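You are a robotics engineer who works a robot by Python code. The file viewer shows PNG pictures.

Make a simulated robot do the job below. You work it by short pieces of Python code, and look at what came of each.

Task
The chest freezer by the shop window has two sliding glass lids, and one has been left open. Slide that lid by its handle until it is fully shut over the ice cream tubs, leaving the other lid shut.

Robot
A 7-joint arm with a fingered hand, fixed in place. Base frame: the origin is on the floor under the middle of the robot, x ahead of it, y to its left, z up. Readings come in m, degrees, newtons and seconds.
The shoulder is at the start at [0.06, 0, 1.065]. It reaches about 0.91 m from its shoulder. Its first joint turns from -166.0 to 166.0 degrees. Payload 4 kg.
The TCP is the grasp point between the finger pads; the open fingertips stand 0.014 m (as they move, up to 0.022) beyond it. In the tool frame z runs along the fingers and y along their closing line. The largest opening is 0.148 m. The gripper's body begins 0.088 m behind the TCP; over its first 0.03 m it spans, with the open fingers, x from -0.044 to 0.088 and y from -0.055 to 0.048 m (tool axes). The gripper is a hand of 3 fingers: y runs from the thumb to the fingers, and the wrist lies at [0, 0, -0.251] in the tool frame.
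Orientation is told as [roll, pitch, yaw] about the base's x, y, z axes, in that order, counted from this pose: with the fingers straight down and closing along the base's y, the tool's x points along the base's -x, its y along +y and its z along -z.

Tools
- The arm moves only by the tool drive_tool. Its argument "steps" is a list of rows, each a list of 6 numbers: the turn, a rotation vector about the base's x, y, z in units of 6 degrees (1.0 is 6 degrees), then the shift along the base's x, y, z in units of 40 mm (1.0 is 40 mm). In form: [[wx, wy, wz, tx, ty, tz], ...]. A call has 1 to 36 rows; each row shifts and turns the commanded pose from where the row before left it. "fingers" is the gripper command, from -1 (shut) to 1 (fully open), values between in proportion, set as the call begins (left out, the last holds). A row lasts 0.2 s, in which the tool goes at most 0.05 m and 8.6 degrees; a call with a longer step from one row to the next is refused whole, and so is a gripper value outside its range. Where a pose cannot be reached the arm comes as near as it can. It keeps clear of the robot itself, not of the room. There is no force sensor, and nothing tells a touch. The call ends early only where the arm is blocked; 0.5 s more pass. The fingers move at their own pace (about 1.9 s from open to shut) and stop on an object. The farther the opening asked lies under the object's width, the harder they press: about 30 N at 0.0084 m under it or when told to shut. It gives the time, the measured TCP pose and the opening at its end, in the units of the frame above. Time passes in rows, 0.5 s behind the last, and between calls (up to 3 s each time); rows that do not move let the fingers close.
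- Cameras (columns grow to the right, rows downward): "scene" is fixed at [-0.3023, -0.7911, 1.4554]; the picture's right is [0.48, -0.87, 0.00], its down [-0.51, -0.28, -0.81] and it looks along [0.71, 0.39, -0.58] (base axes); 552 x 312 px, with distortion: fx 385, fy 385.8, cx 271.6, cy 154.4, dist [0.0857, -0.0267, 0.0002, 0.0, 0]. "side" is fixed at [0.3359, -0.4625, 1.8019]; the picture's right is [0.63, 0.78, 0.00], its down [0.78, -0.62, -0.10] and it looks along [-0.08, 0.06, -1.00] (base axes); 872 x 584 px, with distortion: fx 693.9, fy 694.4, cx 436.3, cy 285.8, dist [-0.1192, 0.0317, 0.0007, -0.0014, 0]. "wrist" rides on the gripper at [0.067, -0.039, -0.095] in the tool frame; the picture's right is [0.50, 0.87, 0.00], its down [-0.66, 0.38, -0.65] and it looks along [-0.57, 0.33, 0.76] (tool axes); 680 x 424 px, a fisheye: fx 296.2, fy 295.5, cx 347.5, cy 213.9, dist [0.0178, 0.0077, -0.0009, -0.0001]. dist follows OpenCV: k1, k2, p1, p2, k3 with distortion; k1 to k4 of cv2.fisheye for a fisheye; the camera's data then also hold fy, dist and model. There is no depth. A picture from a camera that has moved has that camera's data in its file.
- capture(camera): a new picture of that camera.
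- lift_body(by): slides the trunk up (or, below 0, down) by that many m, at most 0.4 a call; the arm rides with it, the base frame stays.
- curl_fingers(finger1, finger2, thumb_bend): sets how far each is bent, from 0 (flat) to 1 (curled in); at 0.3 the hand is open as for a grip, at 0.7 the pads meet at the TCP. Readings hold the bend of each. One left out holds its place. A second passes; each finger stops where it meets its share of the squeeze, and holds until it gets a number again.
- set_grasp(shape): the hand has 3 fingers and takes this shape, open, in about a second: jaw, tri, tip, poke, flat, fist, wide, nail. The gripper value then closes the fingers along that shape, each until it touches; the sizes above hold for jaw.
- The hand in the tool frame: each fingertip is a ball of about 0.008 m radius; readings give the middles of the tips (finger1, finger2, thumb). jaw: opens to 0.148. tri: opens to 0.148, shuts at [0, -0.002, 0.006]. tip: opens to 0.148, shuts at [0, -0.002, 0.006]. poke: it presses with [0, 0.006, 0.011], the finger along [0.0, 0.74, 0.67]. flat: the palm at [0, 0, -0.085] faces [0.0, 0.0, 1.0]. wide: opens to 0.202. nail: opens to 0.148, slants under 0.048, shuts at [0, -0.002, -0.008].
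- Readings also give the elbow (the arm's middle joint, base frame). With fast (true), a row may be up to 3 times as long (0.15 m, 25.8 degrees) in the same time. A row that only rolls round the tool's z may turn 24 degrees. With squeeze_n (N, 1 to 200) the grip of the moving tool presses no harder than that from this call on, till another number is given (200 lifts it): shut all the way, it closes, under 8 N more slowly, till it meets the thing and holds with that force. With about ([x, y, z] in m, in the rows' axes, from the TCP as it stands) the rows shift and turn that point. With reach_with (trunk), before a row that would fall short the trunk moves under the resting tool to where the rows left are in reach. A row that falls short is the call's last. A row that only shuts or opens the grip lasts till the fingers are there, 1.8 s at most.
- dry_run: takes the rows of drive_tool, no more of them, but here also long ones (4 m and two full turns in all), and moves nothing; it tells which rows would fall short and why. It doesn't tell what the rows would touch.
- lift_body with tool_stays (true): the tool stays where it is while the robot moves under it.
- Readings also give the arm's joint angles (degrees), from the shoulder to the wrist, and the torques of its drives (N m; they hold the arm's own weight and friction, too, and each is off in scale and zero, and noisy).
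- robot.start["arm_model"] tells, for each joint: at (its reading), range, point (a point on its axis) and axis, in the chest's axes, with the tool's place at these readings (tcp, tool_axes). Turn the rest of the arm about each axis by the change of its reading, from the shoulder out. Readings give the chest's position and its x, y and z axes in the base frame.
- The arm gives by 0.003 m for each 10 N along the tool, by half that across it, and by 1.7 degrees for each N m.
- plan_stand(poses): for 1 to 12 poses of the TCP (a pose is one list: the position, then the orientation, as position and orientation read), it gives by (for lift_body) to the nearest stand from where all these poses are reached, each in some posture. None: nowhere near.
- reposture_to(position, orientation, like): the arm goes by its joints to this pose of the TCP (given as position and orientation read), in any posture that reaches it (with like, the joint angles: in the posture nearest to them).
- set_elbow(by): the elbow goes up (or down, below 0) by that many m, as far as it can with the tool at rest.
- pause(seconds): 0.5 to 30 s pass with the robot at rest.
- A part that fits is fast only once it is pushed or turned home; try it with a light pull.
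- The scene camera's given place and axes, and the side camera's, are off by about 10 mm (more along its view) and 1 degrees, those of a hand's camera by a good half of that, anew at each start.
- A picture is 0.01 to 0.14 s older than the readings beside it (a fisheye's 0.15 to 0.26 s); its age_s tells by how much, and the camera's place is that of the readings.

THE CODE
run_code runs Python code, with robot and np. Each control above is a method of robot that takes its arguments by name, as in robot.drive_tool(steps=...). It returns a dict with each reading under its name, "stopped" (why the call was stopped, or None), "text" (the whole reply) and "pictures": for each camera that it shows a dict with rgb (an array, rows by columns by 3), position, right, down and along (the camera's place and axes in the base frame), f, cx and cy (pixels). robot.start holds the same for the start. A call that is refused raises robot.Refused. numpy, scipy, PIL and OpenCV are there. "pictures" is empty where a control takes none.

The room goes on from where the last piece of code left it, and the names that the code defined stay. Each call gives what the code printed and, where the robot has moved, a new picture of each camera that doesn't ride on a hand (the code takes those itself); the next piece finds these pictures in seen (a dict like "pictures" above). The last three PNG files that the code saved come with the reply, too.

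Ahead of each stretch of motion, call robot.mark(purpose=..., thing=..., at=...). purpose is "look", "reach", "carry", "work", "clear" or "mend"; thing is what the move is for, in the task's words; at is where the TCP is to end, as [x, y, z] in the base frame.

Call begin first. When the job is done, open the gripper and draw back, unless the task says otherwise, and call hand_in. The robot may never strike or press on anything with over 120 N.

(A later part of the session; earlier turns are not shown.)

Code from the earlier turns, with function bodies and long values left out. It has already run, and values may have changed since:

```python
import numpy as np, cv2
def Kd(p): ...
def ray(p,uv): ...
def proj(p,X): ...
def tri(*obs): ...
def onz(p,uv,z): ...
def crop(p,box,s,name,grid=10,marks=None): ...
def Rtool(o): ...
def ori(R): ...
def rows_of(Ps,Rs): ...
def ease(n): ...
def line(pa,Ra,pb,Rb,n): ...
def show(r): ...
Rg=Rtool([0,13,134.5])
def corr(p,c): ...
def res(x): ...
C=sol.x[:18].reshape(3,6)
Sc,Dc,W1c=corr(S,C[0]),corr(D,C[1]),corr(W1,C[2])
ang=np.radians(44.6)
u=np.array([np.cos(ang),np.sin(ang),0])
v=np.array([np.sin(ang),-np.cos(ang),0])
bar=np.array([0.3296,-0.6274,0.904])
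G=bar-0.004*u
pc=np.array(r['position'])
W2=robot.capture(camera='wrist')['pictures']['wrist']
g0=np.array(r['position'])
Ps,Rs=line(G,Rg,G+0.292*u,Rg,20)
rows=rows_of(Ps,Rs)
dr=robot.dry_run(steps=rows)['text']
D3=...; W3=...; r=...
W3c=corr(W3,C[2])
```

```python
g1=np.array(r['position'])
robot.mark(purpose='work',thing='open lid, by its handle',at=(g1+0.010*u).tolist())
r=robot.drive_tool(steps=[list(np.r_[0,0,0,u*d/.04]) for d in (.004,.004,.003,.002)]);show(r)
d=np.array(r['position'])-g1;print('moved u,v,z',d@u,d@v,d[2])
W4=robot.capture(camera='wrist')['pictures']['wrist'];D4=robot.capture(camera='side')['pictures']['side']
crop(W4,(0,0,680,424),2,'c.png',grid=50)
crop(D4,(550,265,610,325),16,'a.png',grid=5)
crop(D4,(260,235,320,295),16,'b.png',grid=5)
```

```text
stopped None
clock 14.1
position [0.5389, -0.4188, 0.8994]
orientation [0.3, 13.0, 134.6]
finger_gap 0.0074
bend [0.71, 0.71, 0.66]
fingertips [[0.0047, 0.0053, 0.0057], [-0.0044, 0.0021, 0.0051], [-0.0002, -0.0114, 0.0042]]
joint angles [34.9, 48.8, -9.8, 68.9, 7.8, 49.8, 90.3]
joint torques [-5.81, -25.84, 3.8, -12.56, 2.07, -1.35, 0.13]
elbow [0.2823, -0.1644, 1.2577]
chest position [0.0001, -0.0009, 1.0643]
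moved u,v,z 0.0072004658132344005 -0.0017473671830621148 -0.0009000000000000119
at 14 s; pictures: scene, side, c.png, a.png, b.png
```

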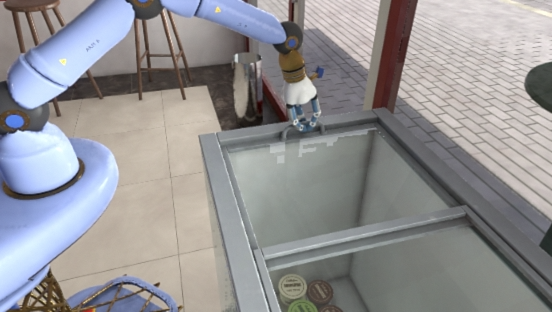

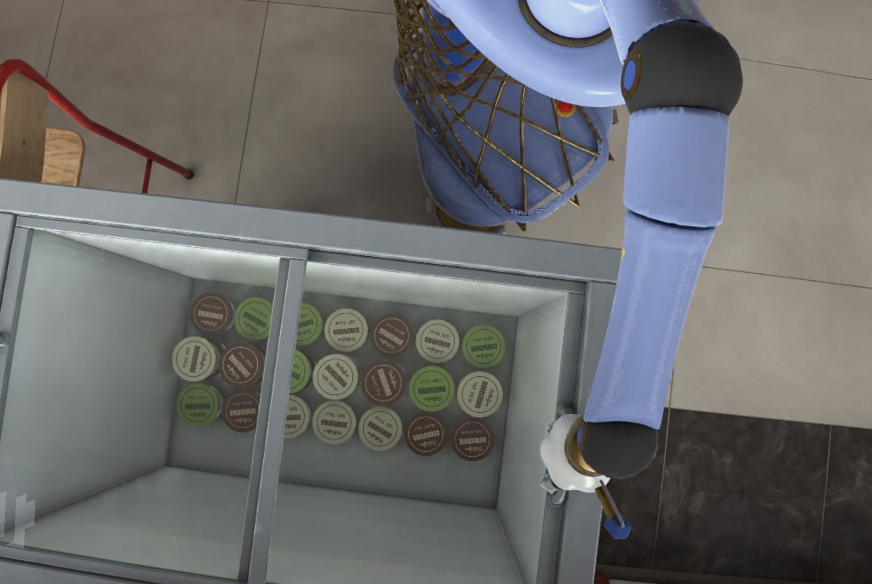

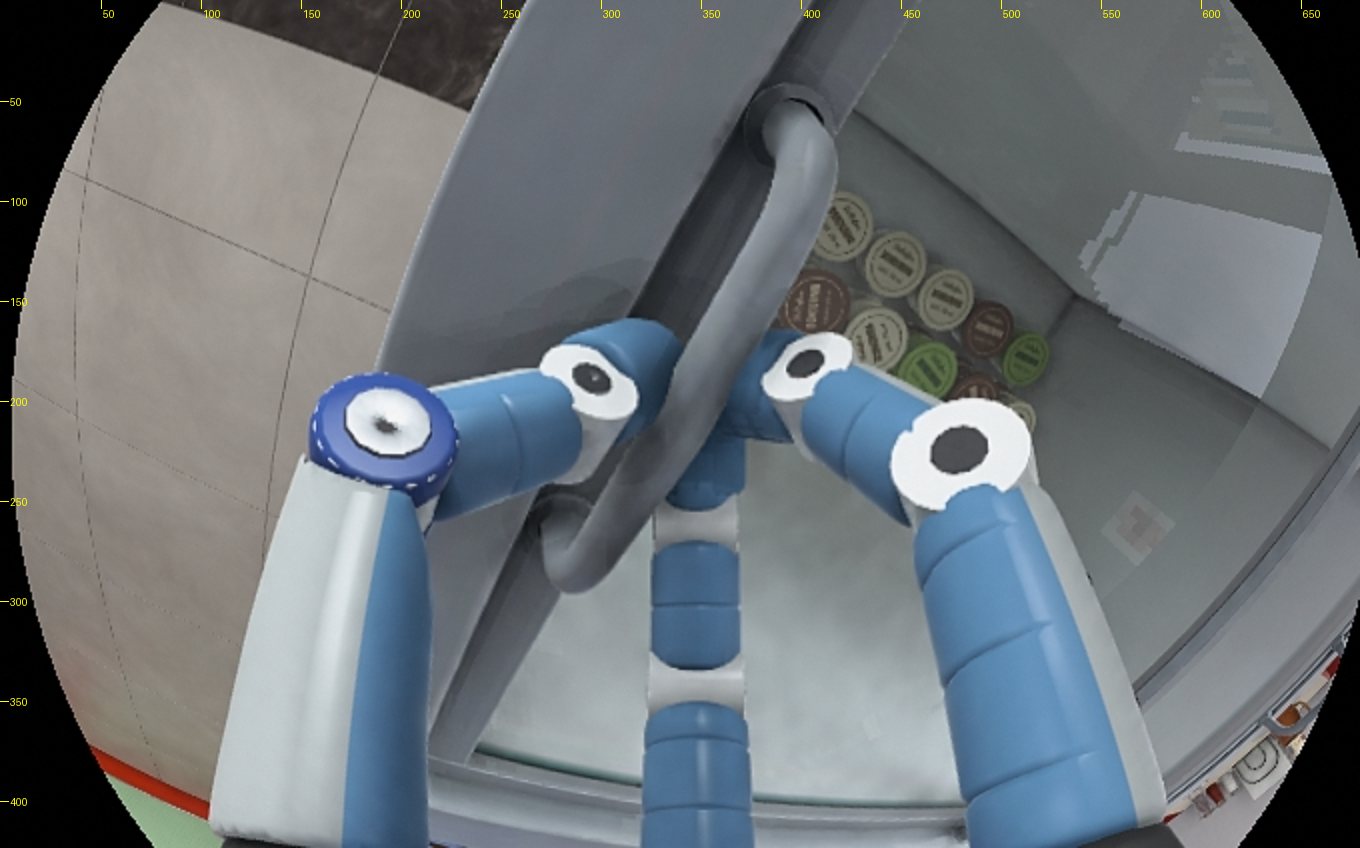

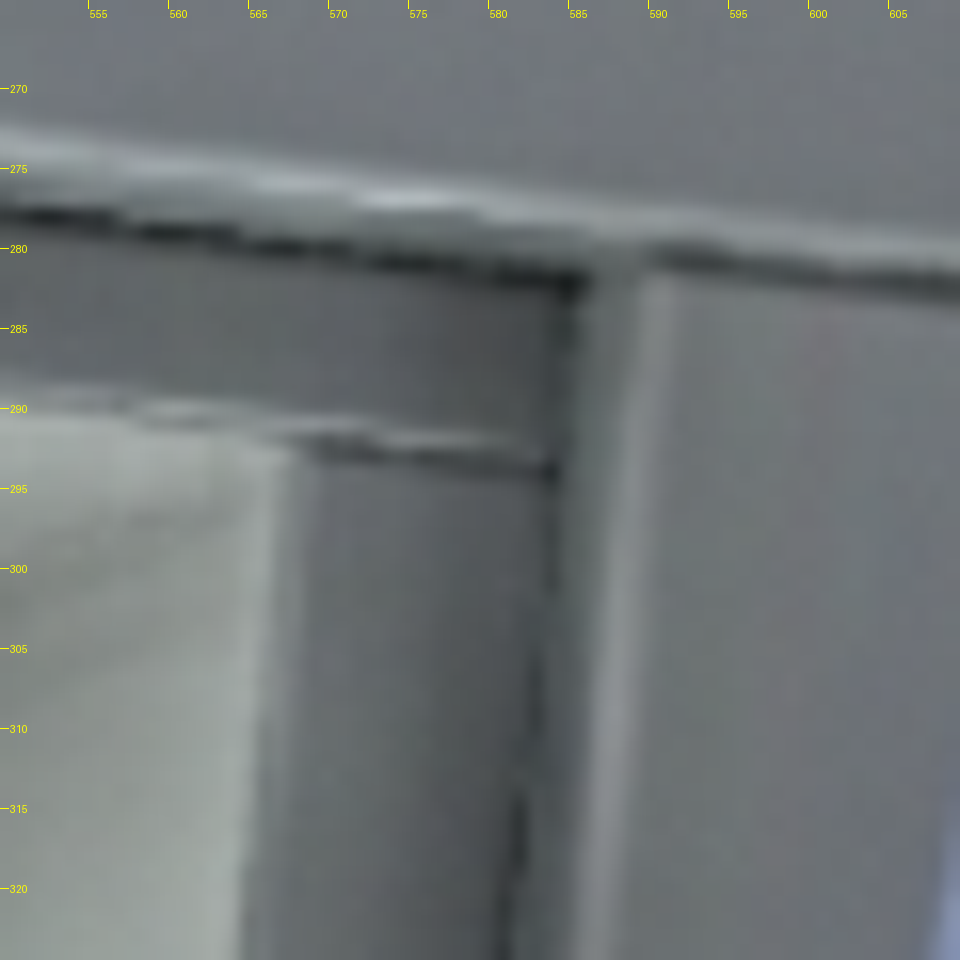

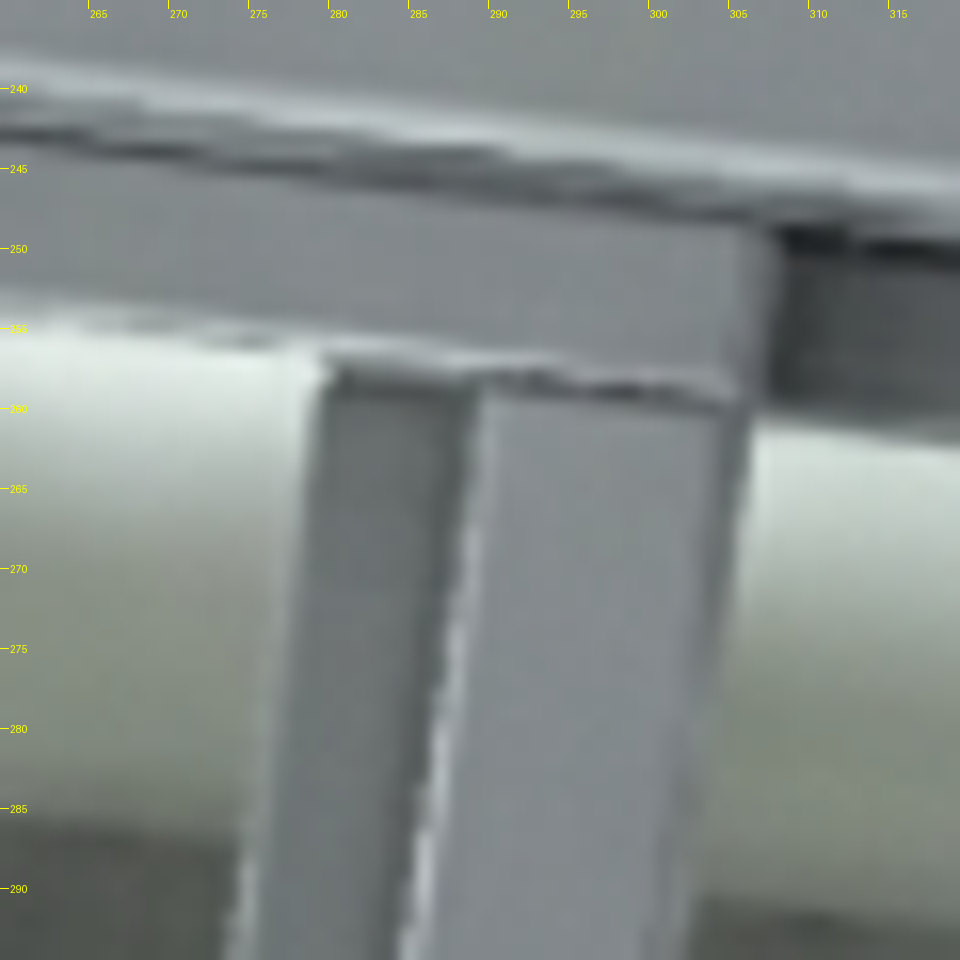

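```python
print(r['chest axes'])
crop(D4,(0,195,60,255),16,'a.png',grid=5)
S4=robot.capture(camera='scene')['pictures']['scene']
crop(S4,(200,100,400,170),7,'b.png')
W4c=corr(W4,C[2])
crop(W4,(300,0,460,160),7,'c.png')
for name,Wc,uv in[('W2',corr(W2,C[2]),(390,61)),('W3',W3c,(393,62)),('W4',W4c,(394,63))]:
    print(name,onz(Wc,uv,.8655)@u)
print('rim edge',onz(W4c,(356,80),.8826)@u)
```

```text
[[1.0, -0.001, -0.0001], [0.001, 1.0, 0.0012], [0.0001, -0.0012, 1.0]]
W2 -0.2068678331385593
W3 0.08792321170156439
W4 0.09425400826855315
rim edge 0.10794775188438967
at 14 s; pictures: a.png, b.png, c.png
```

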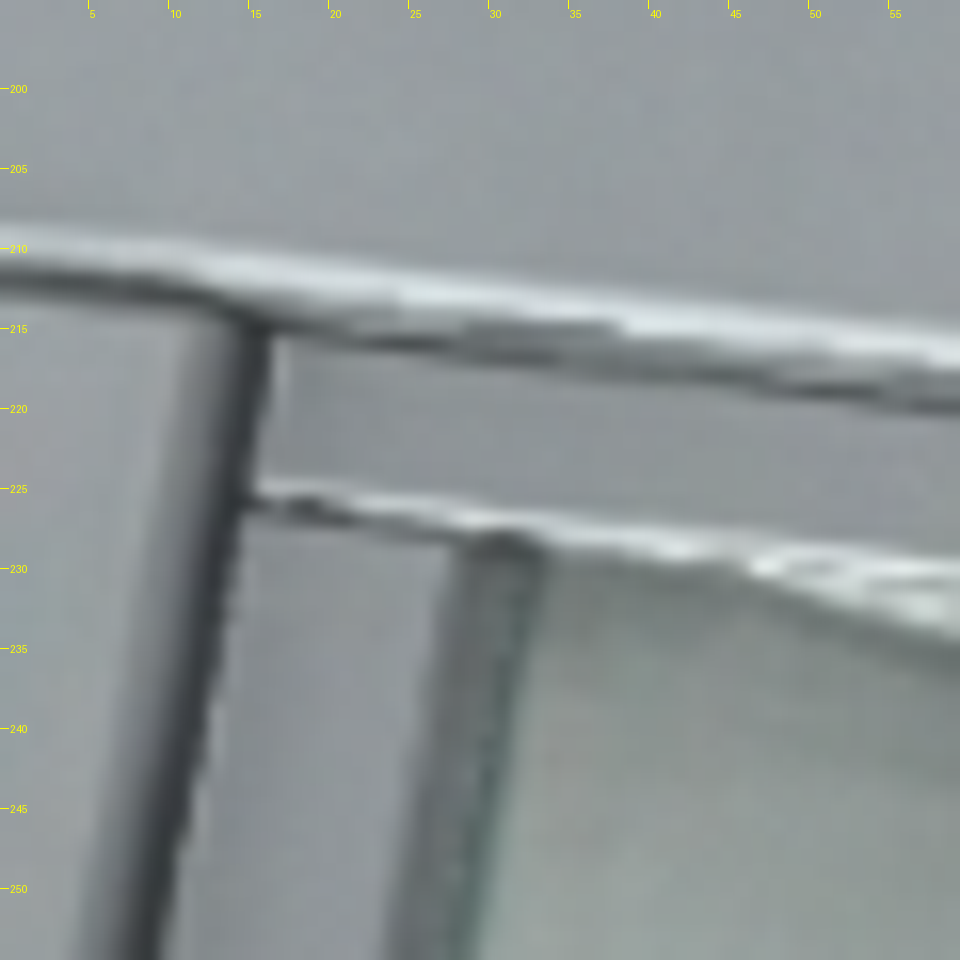

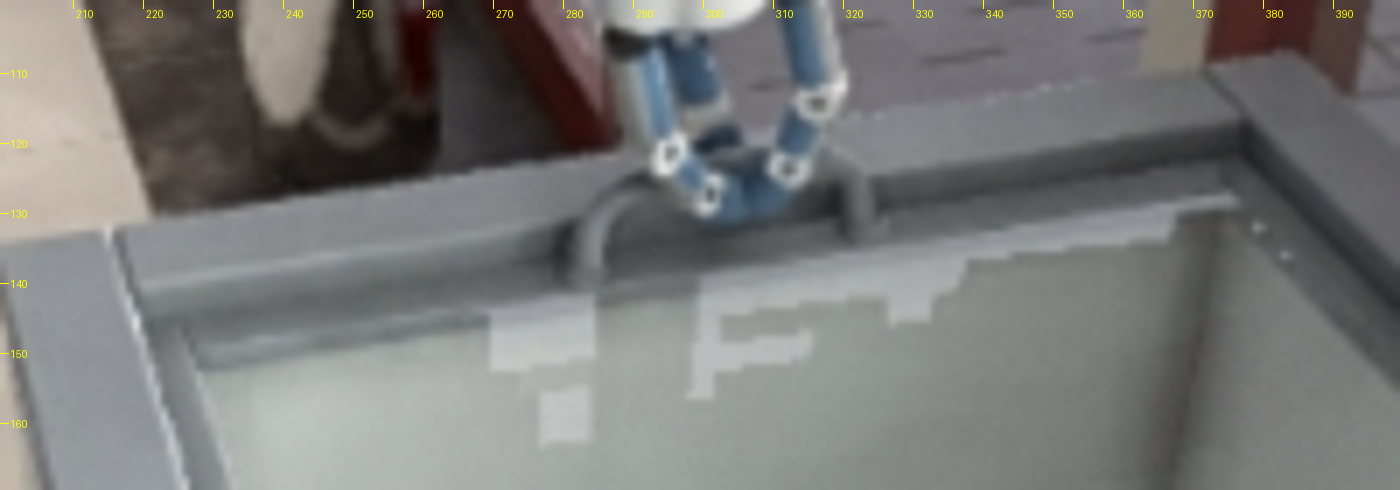

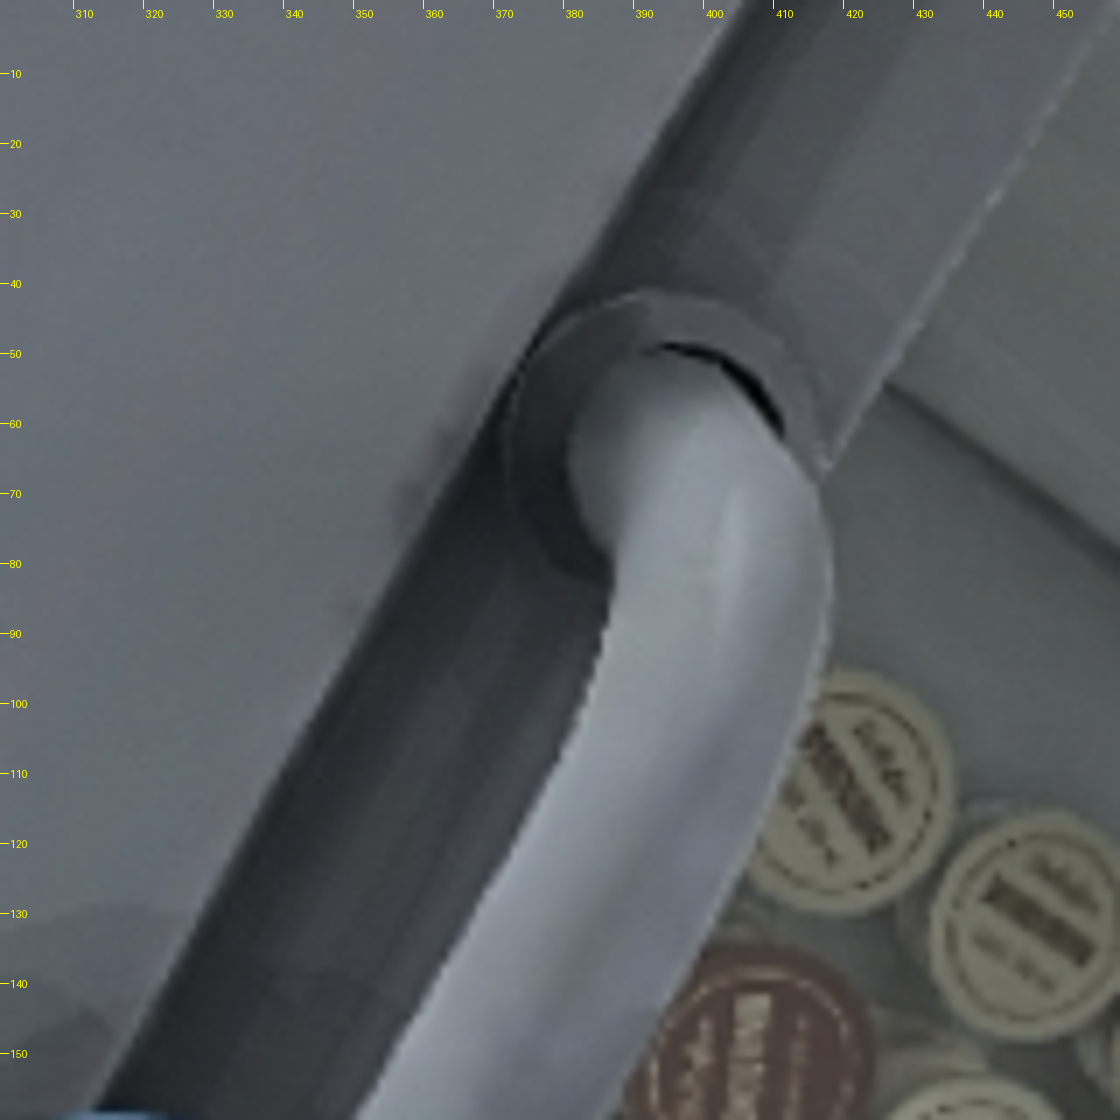

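```python
g2=np.array(r['position'])
robot.mark(purpose='work',thing='open lid, by its handle',at=(g2+0.003*u).tolist())
r=robot.drive_tool(steps=[list(np.r_[0,0,0,u*d/.04]) for d in (.003,.002)]);show(r)
d=np.array(r['position'])-g2;print('moved u,v,z',d@u,d@v,d[2])
W5=robot.capture(camera='wrist')['pictures']['wrist'];D5=robot.capture(camera='side')['pictures']['side']
def edge(p,rows_=range(300,380,2)):
    g=cv2.cvtColor(p['rgb'],cv2.COLOR_RGB2GRAY).astype(float);o=[]
    for y in rows_:
        x0=int(round(566-(y-300)*0.095));seg=g[y,x0-9:x0+7];d=-np.diff(seg);i=np.argmax(d);lo,hi=max(i-2,0),min(i+3,len(d));w=np.clip(d[lo:hi],0,None)
        o.append(x0-9+.5+(w*np.arange(lo,hi)).sum()/w.sum()+(y-300)*0.095)
    return np.median(o)
print([edge(p) for p in(D3,D4,D5)])
crop(D5,(550,265,610,325),16,'a.png',grid=5)
crop(W5,(300,0,460,160),7,'c.png')
```

```text
stopped None
clock 14.8
position [0.5405, -0.4185, 0.8997]
orientation [0.4, 13.0, 134.6]
finger_gap 0.0069
bend [0.71, 0.71, 0.67]
fingertips [[0.0043, 0.0066, 0.0054], [-0.005, 0.0028, 0.005], [0.0009, -0.0096, 0.0033]]
joint angles [34.7, 49.0, -10.0, 68.6, 7.7, 50.0, 90.6]
joint torques [-10.41, -26.62, 7.22, -13.76, 3.26, -1.93, 0.2]
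elbow [0.2847, -0.16, 1.2588]
chest position [-0.0004, -0.0011, 1.0643]
moved u,v,z 0.0013498875894841125 0.0009098370709948991 0.000300000000000078
[np.float64(562.2205775075988), np.float64(566.6159821428572), np.float64(566.5591554134091)]
at 15 s; pictures: scene, side, a.png, c.png
```

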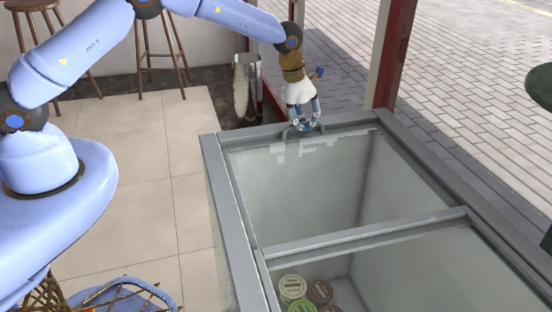

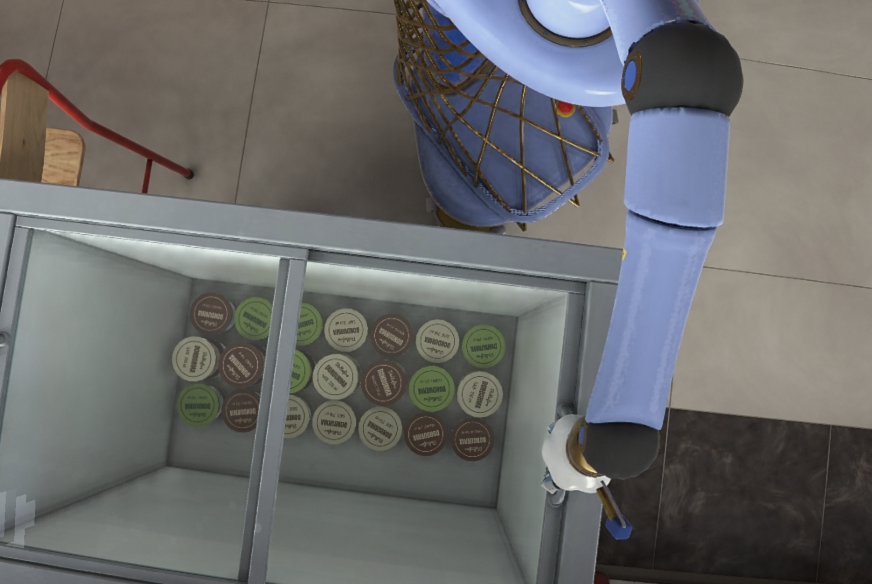

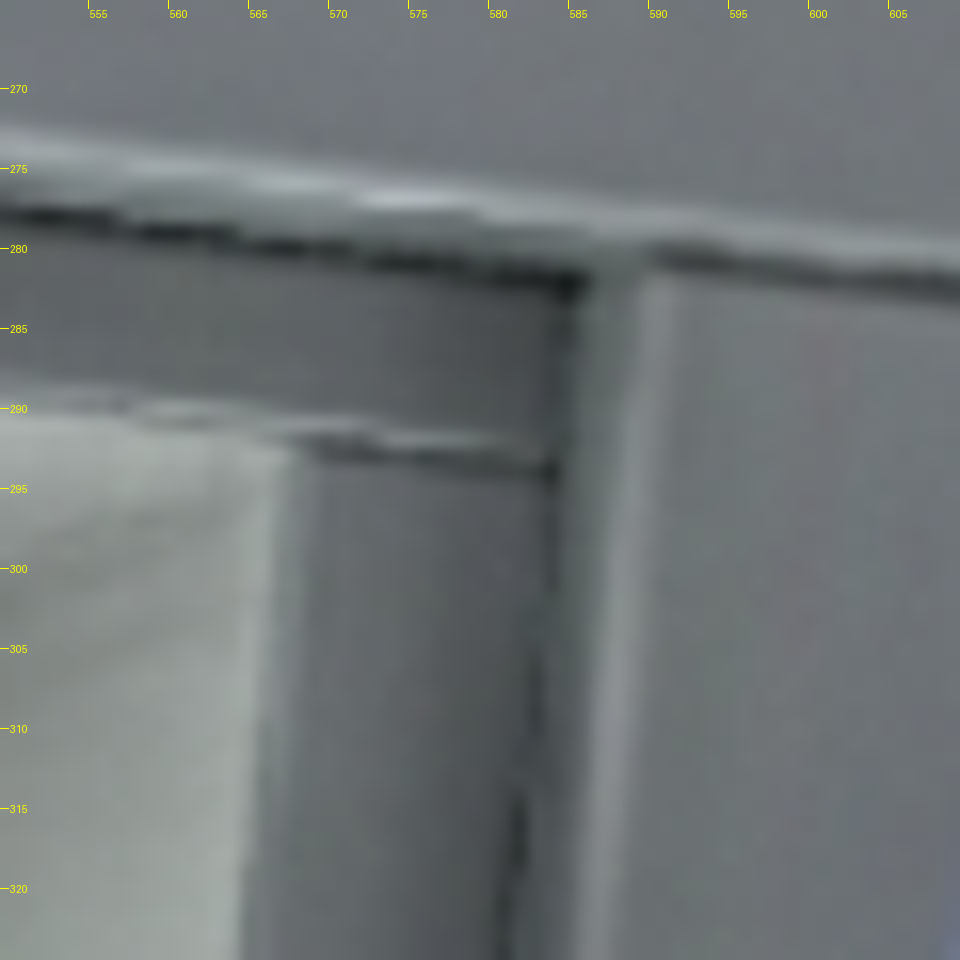

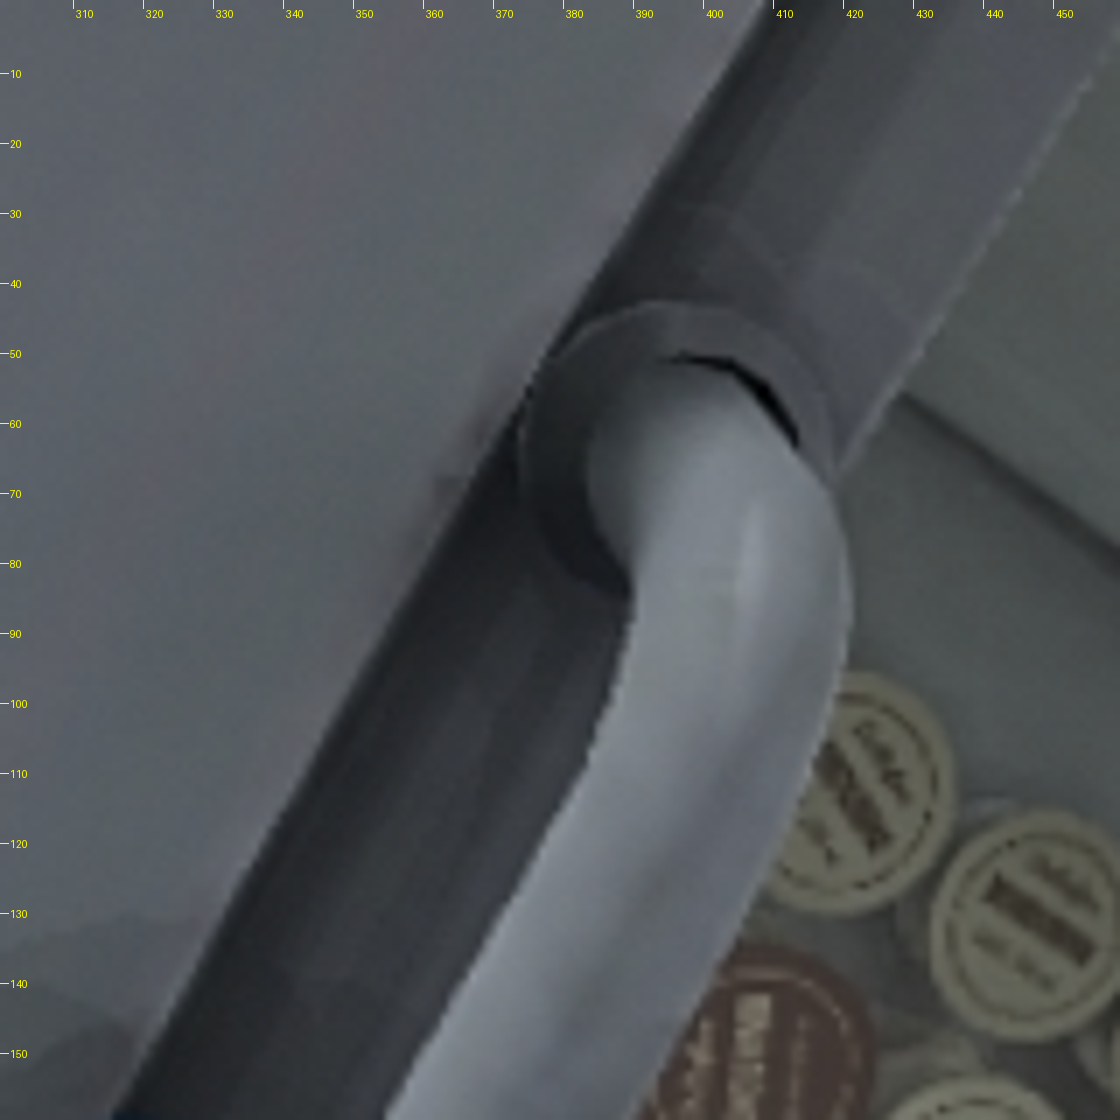

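```python
g3=np.array(r['position'])
rows=[list(np.r_[0,0,0,-u*d/.04]) for d in (.002,.003,.002,.001)]
n=10;e=ease(n)
Pp=[np.array([0,0,.16])*t - v*(0.035*t+0.065*t**3) for t in e]
rows+=rows_of(Pp,[Rg]*(n+1))
dr=robot.dry_run(steps=rows)['text'];print(dr)
if 'every row is in reach' in dr:
    robot.mark(purpose='clear',thing='handle of the lid',at=(g3+Pp[-1]).tolist())
    r=robot.drive_tool(steps=rows,fingers=1);show(r)
    D6=robot.capture(camera='side')['pictures']['side'];S6=robot.capture(camera='scene')['pictures']['scene'];W6=robot.capture(camera='wrist')['pictures']['wrist']
    print([edge(p) for p in(D3,D4,D5,D6)])
    crop(D6,(520,265,640,584),4,'a.png',grid=20)
    crop(S6,(180,90,480,290),5,'b.png',grid=20)
    crop(W6,(0,0,680,424),2,'c.png',grid=50)
```

```text
every row is in reach
fingertips at the last pose, as now bent (base frame): [[0.471, -0.355, 1.061], [0.467, -0.346, 1.059], [0.479, -0.34, 1.062]]
stopped None
clock 18.0
position [0.4722, -0.3477, 1.0632]
orientation [0.0, 13.3, 134.7]
finger_gap 0.1463
bend [0.3, 0.3, 0.31]
fingertips [[0.071, 0.0395, 0.0062], [-0.0715, 0.0417, 0.0062], [-0.0006, -0.0821, 0.0046]]
joint angles [29.9, 22.4, -13.2, 84.2, 4.7, 60.7, 92.0]
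joint torques [0.41, -13.02, -0.7, -7.52, 0.08, -0.22, 0.13]
elbow [0.1935, -0.0866, 1.3637]
chest position [0.0005, -0.0001, 1.0651]
[np.float64(562.2205775075988), np.float64(566.6159821428572), np.float64(566.5591554134091), np.float64(566.4012711864407)]
at 18 s; pictures: scene, side, a.png, b.png, c.png
```

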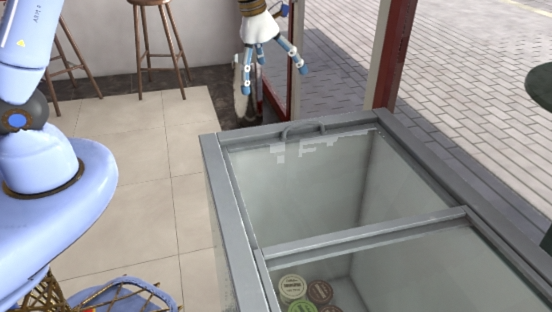

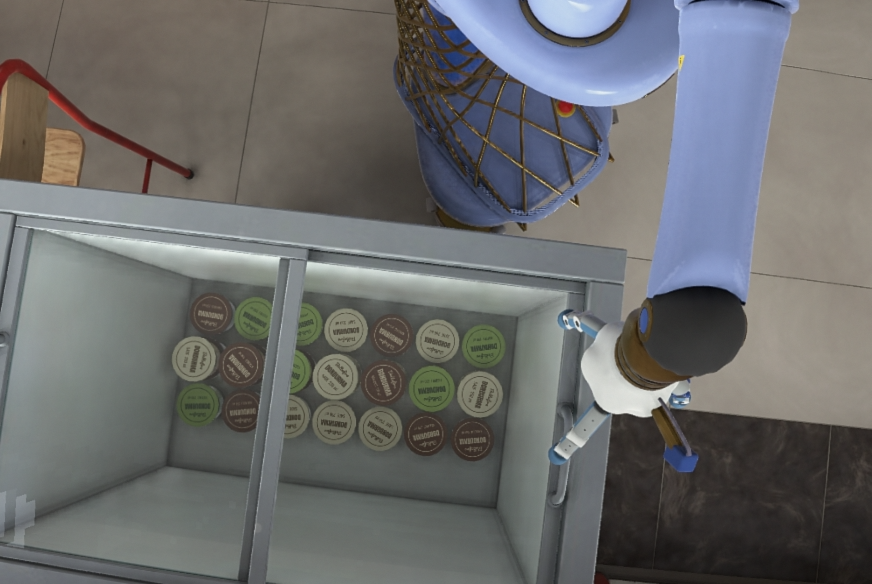

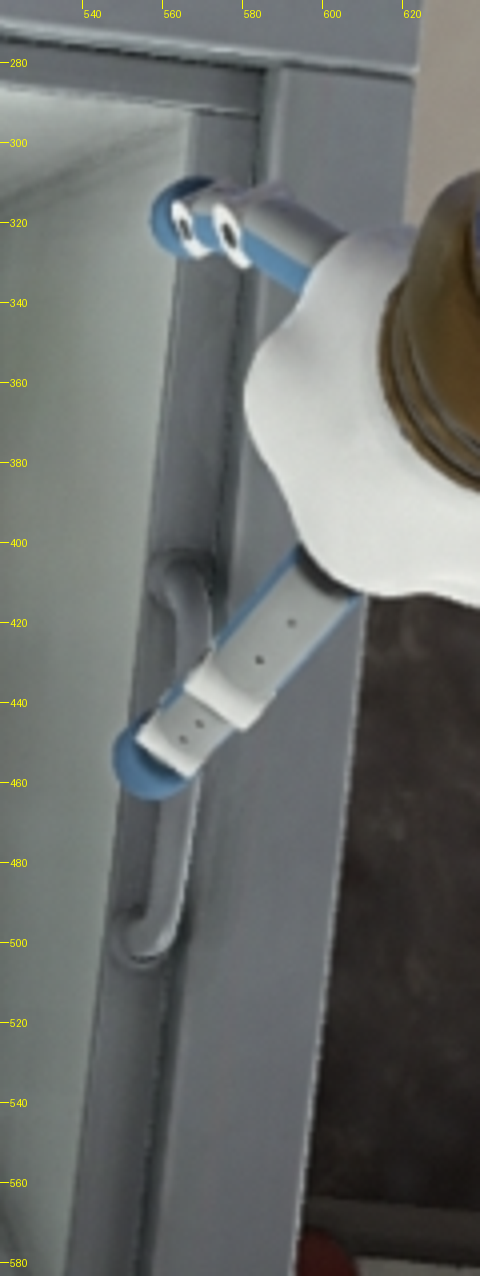

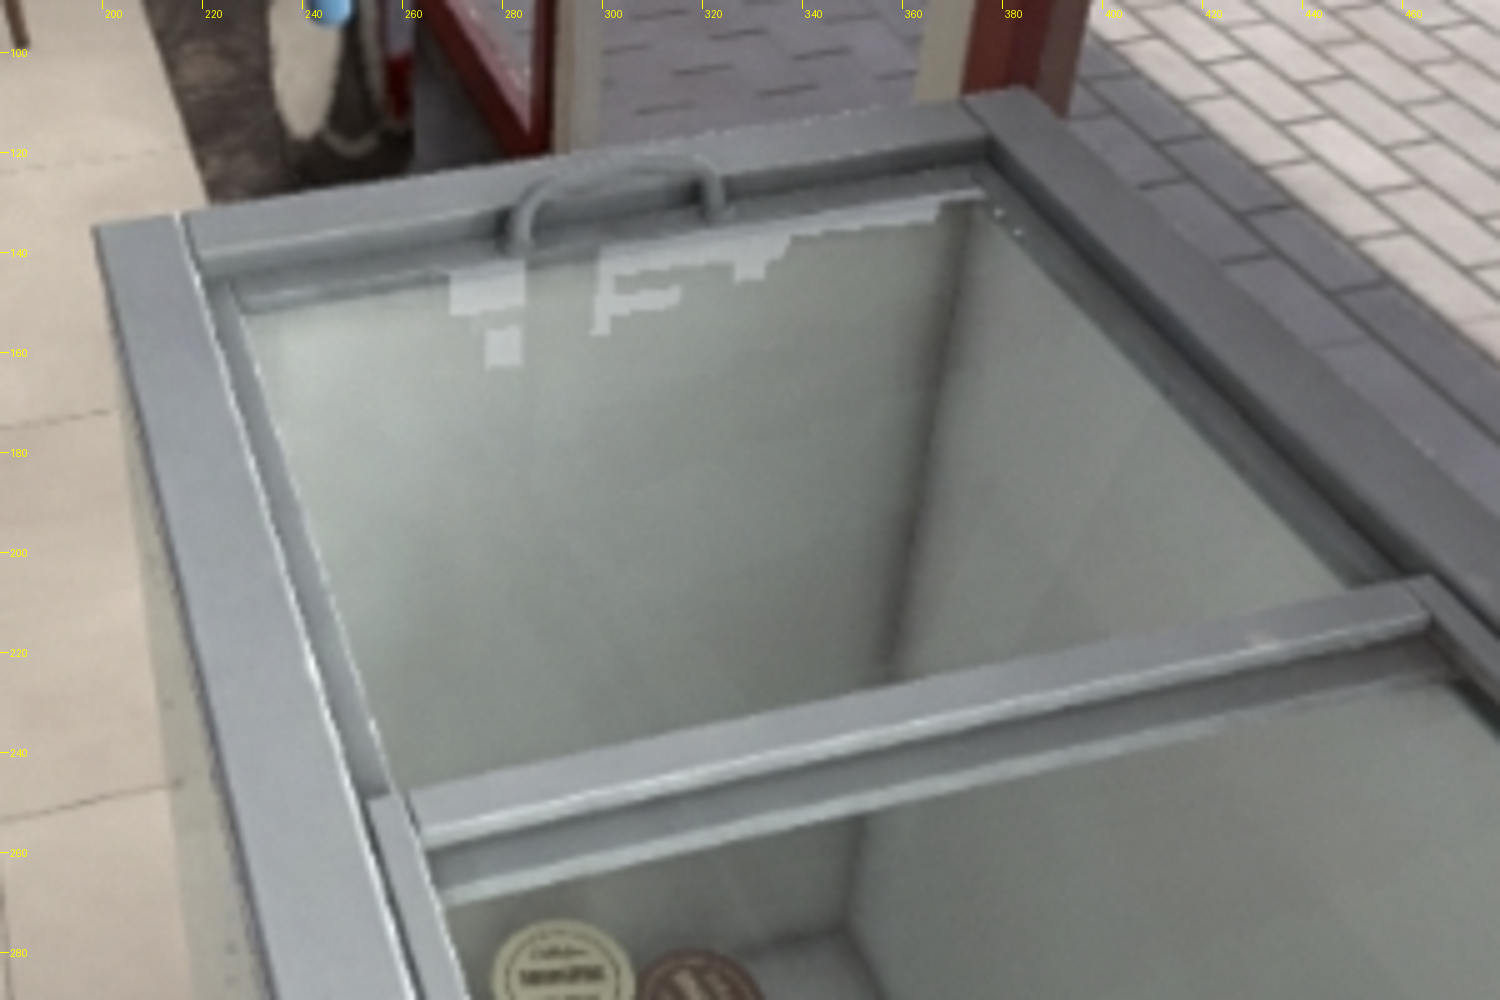

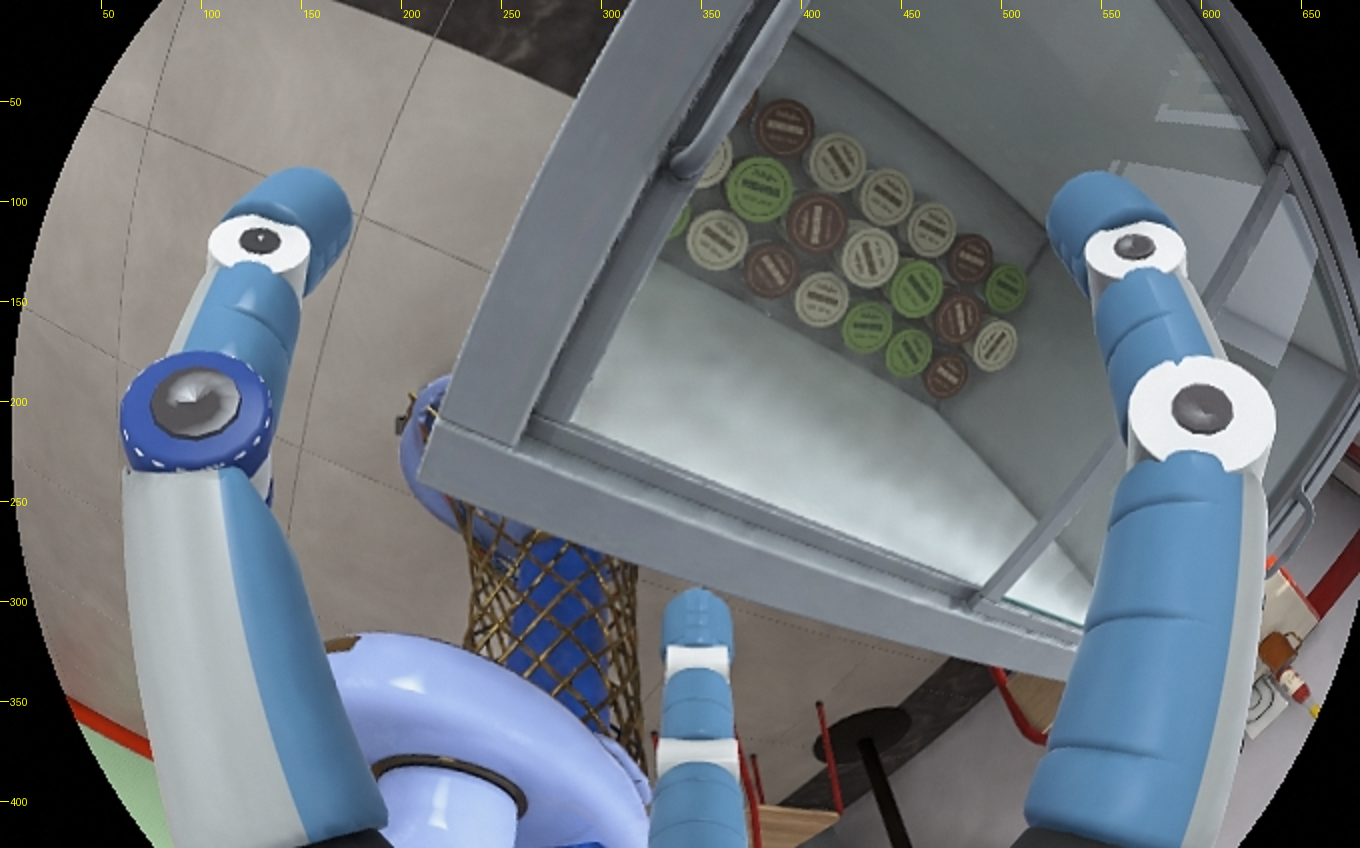

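Request:
hand_in()

```text
Handed in.
```

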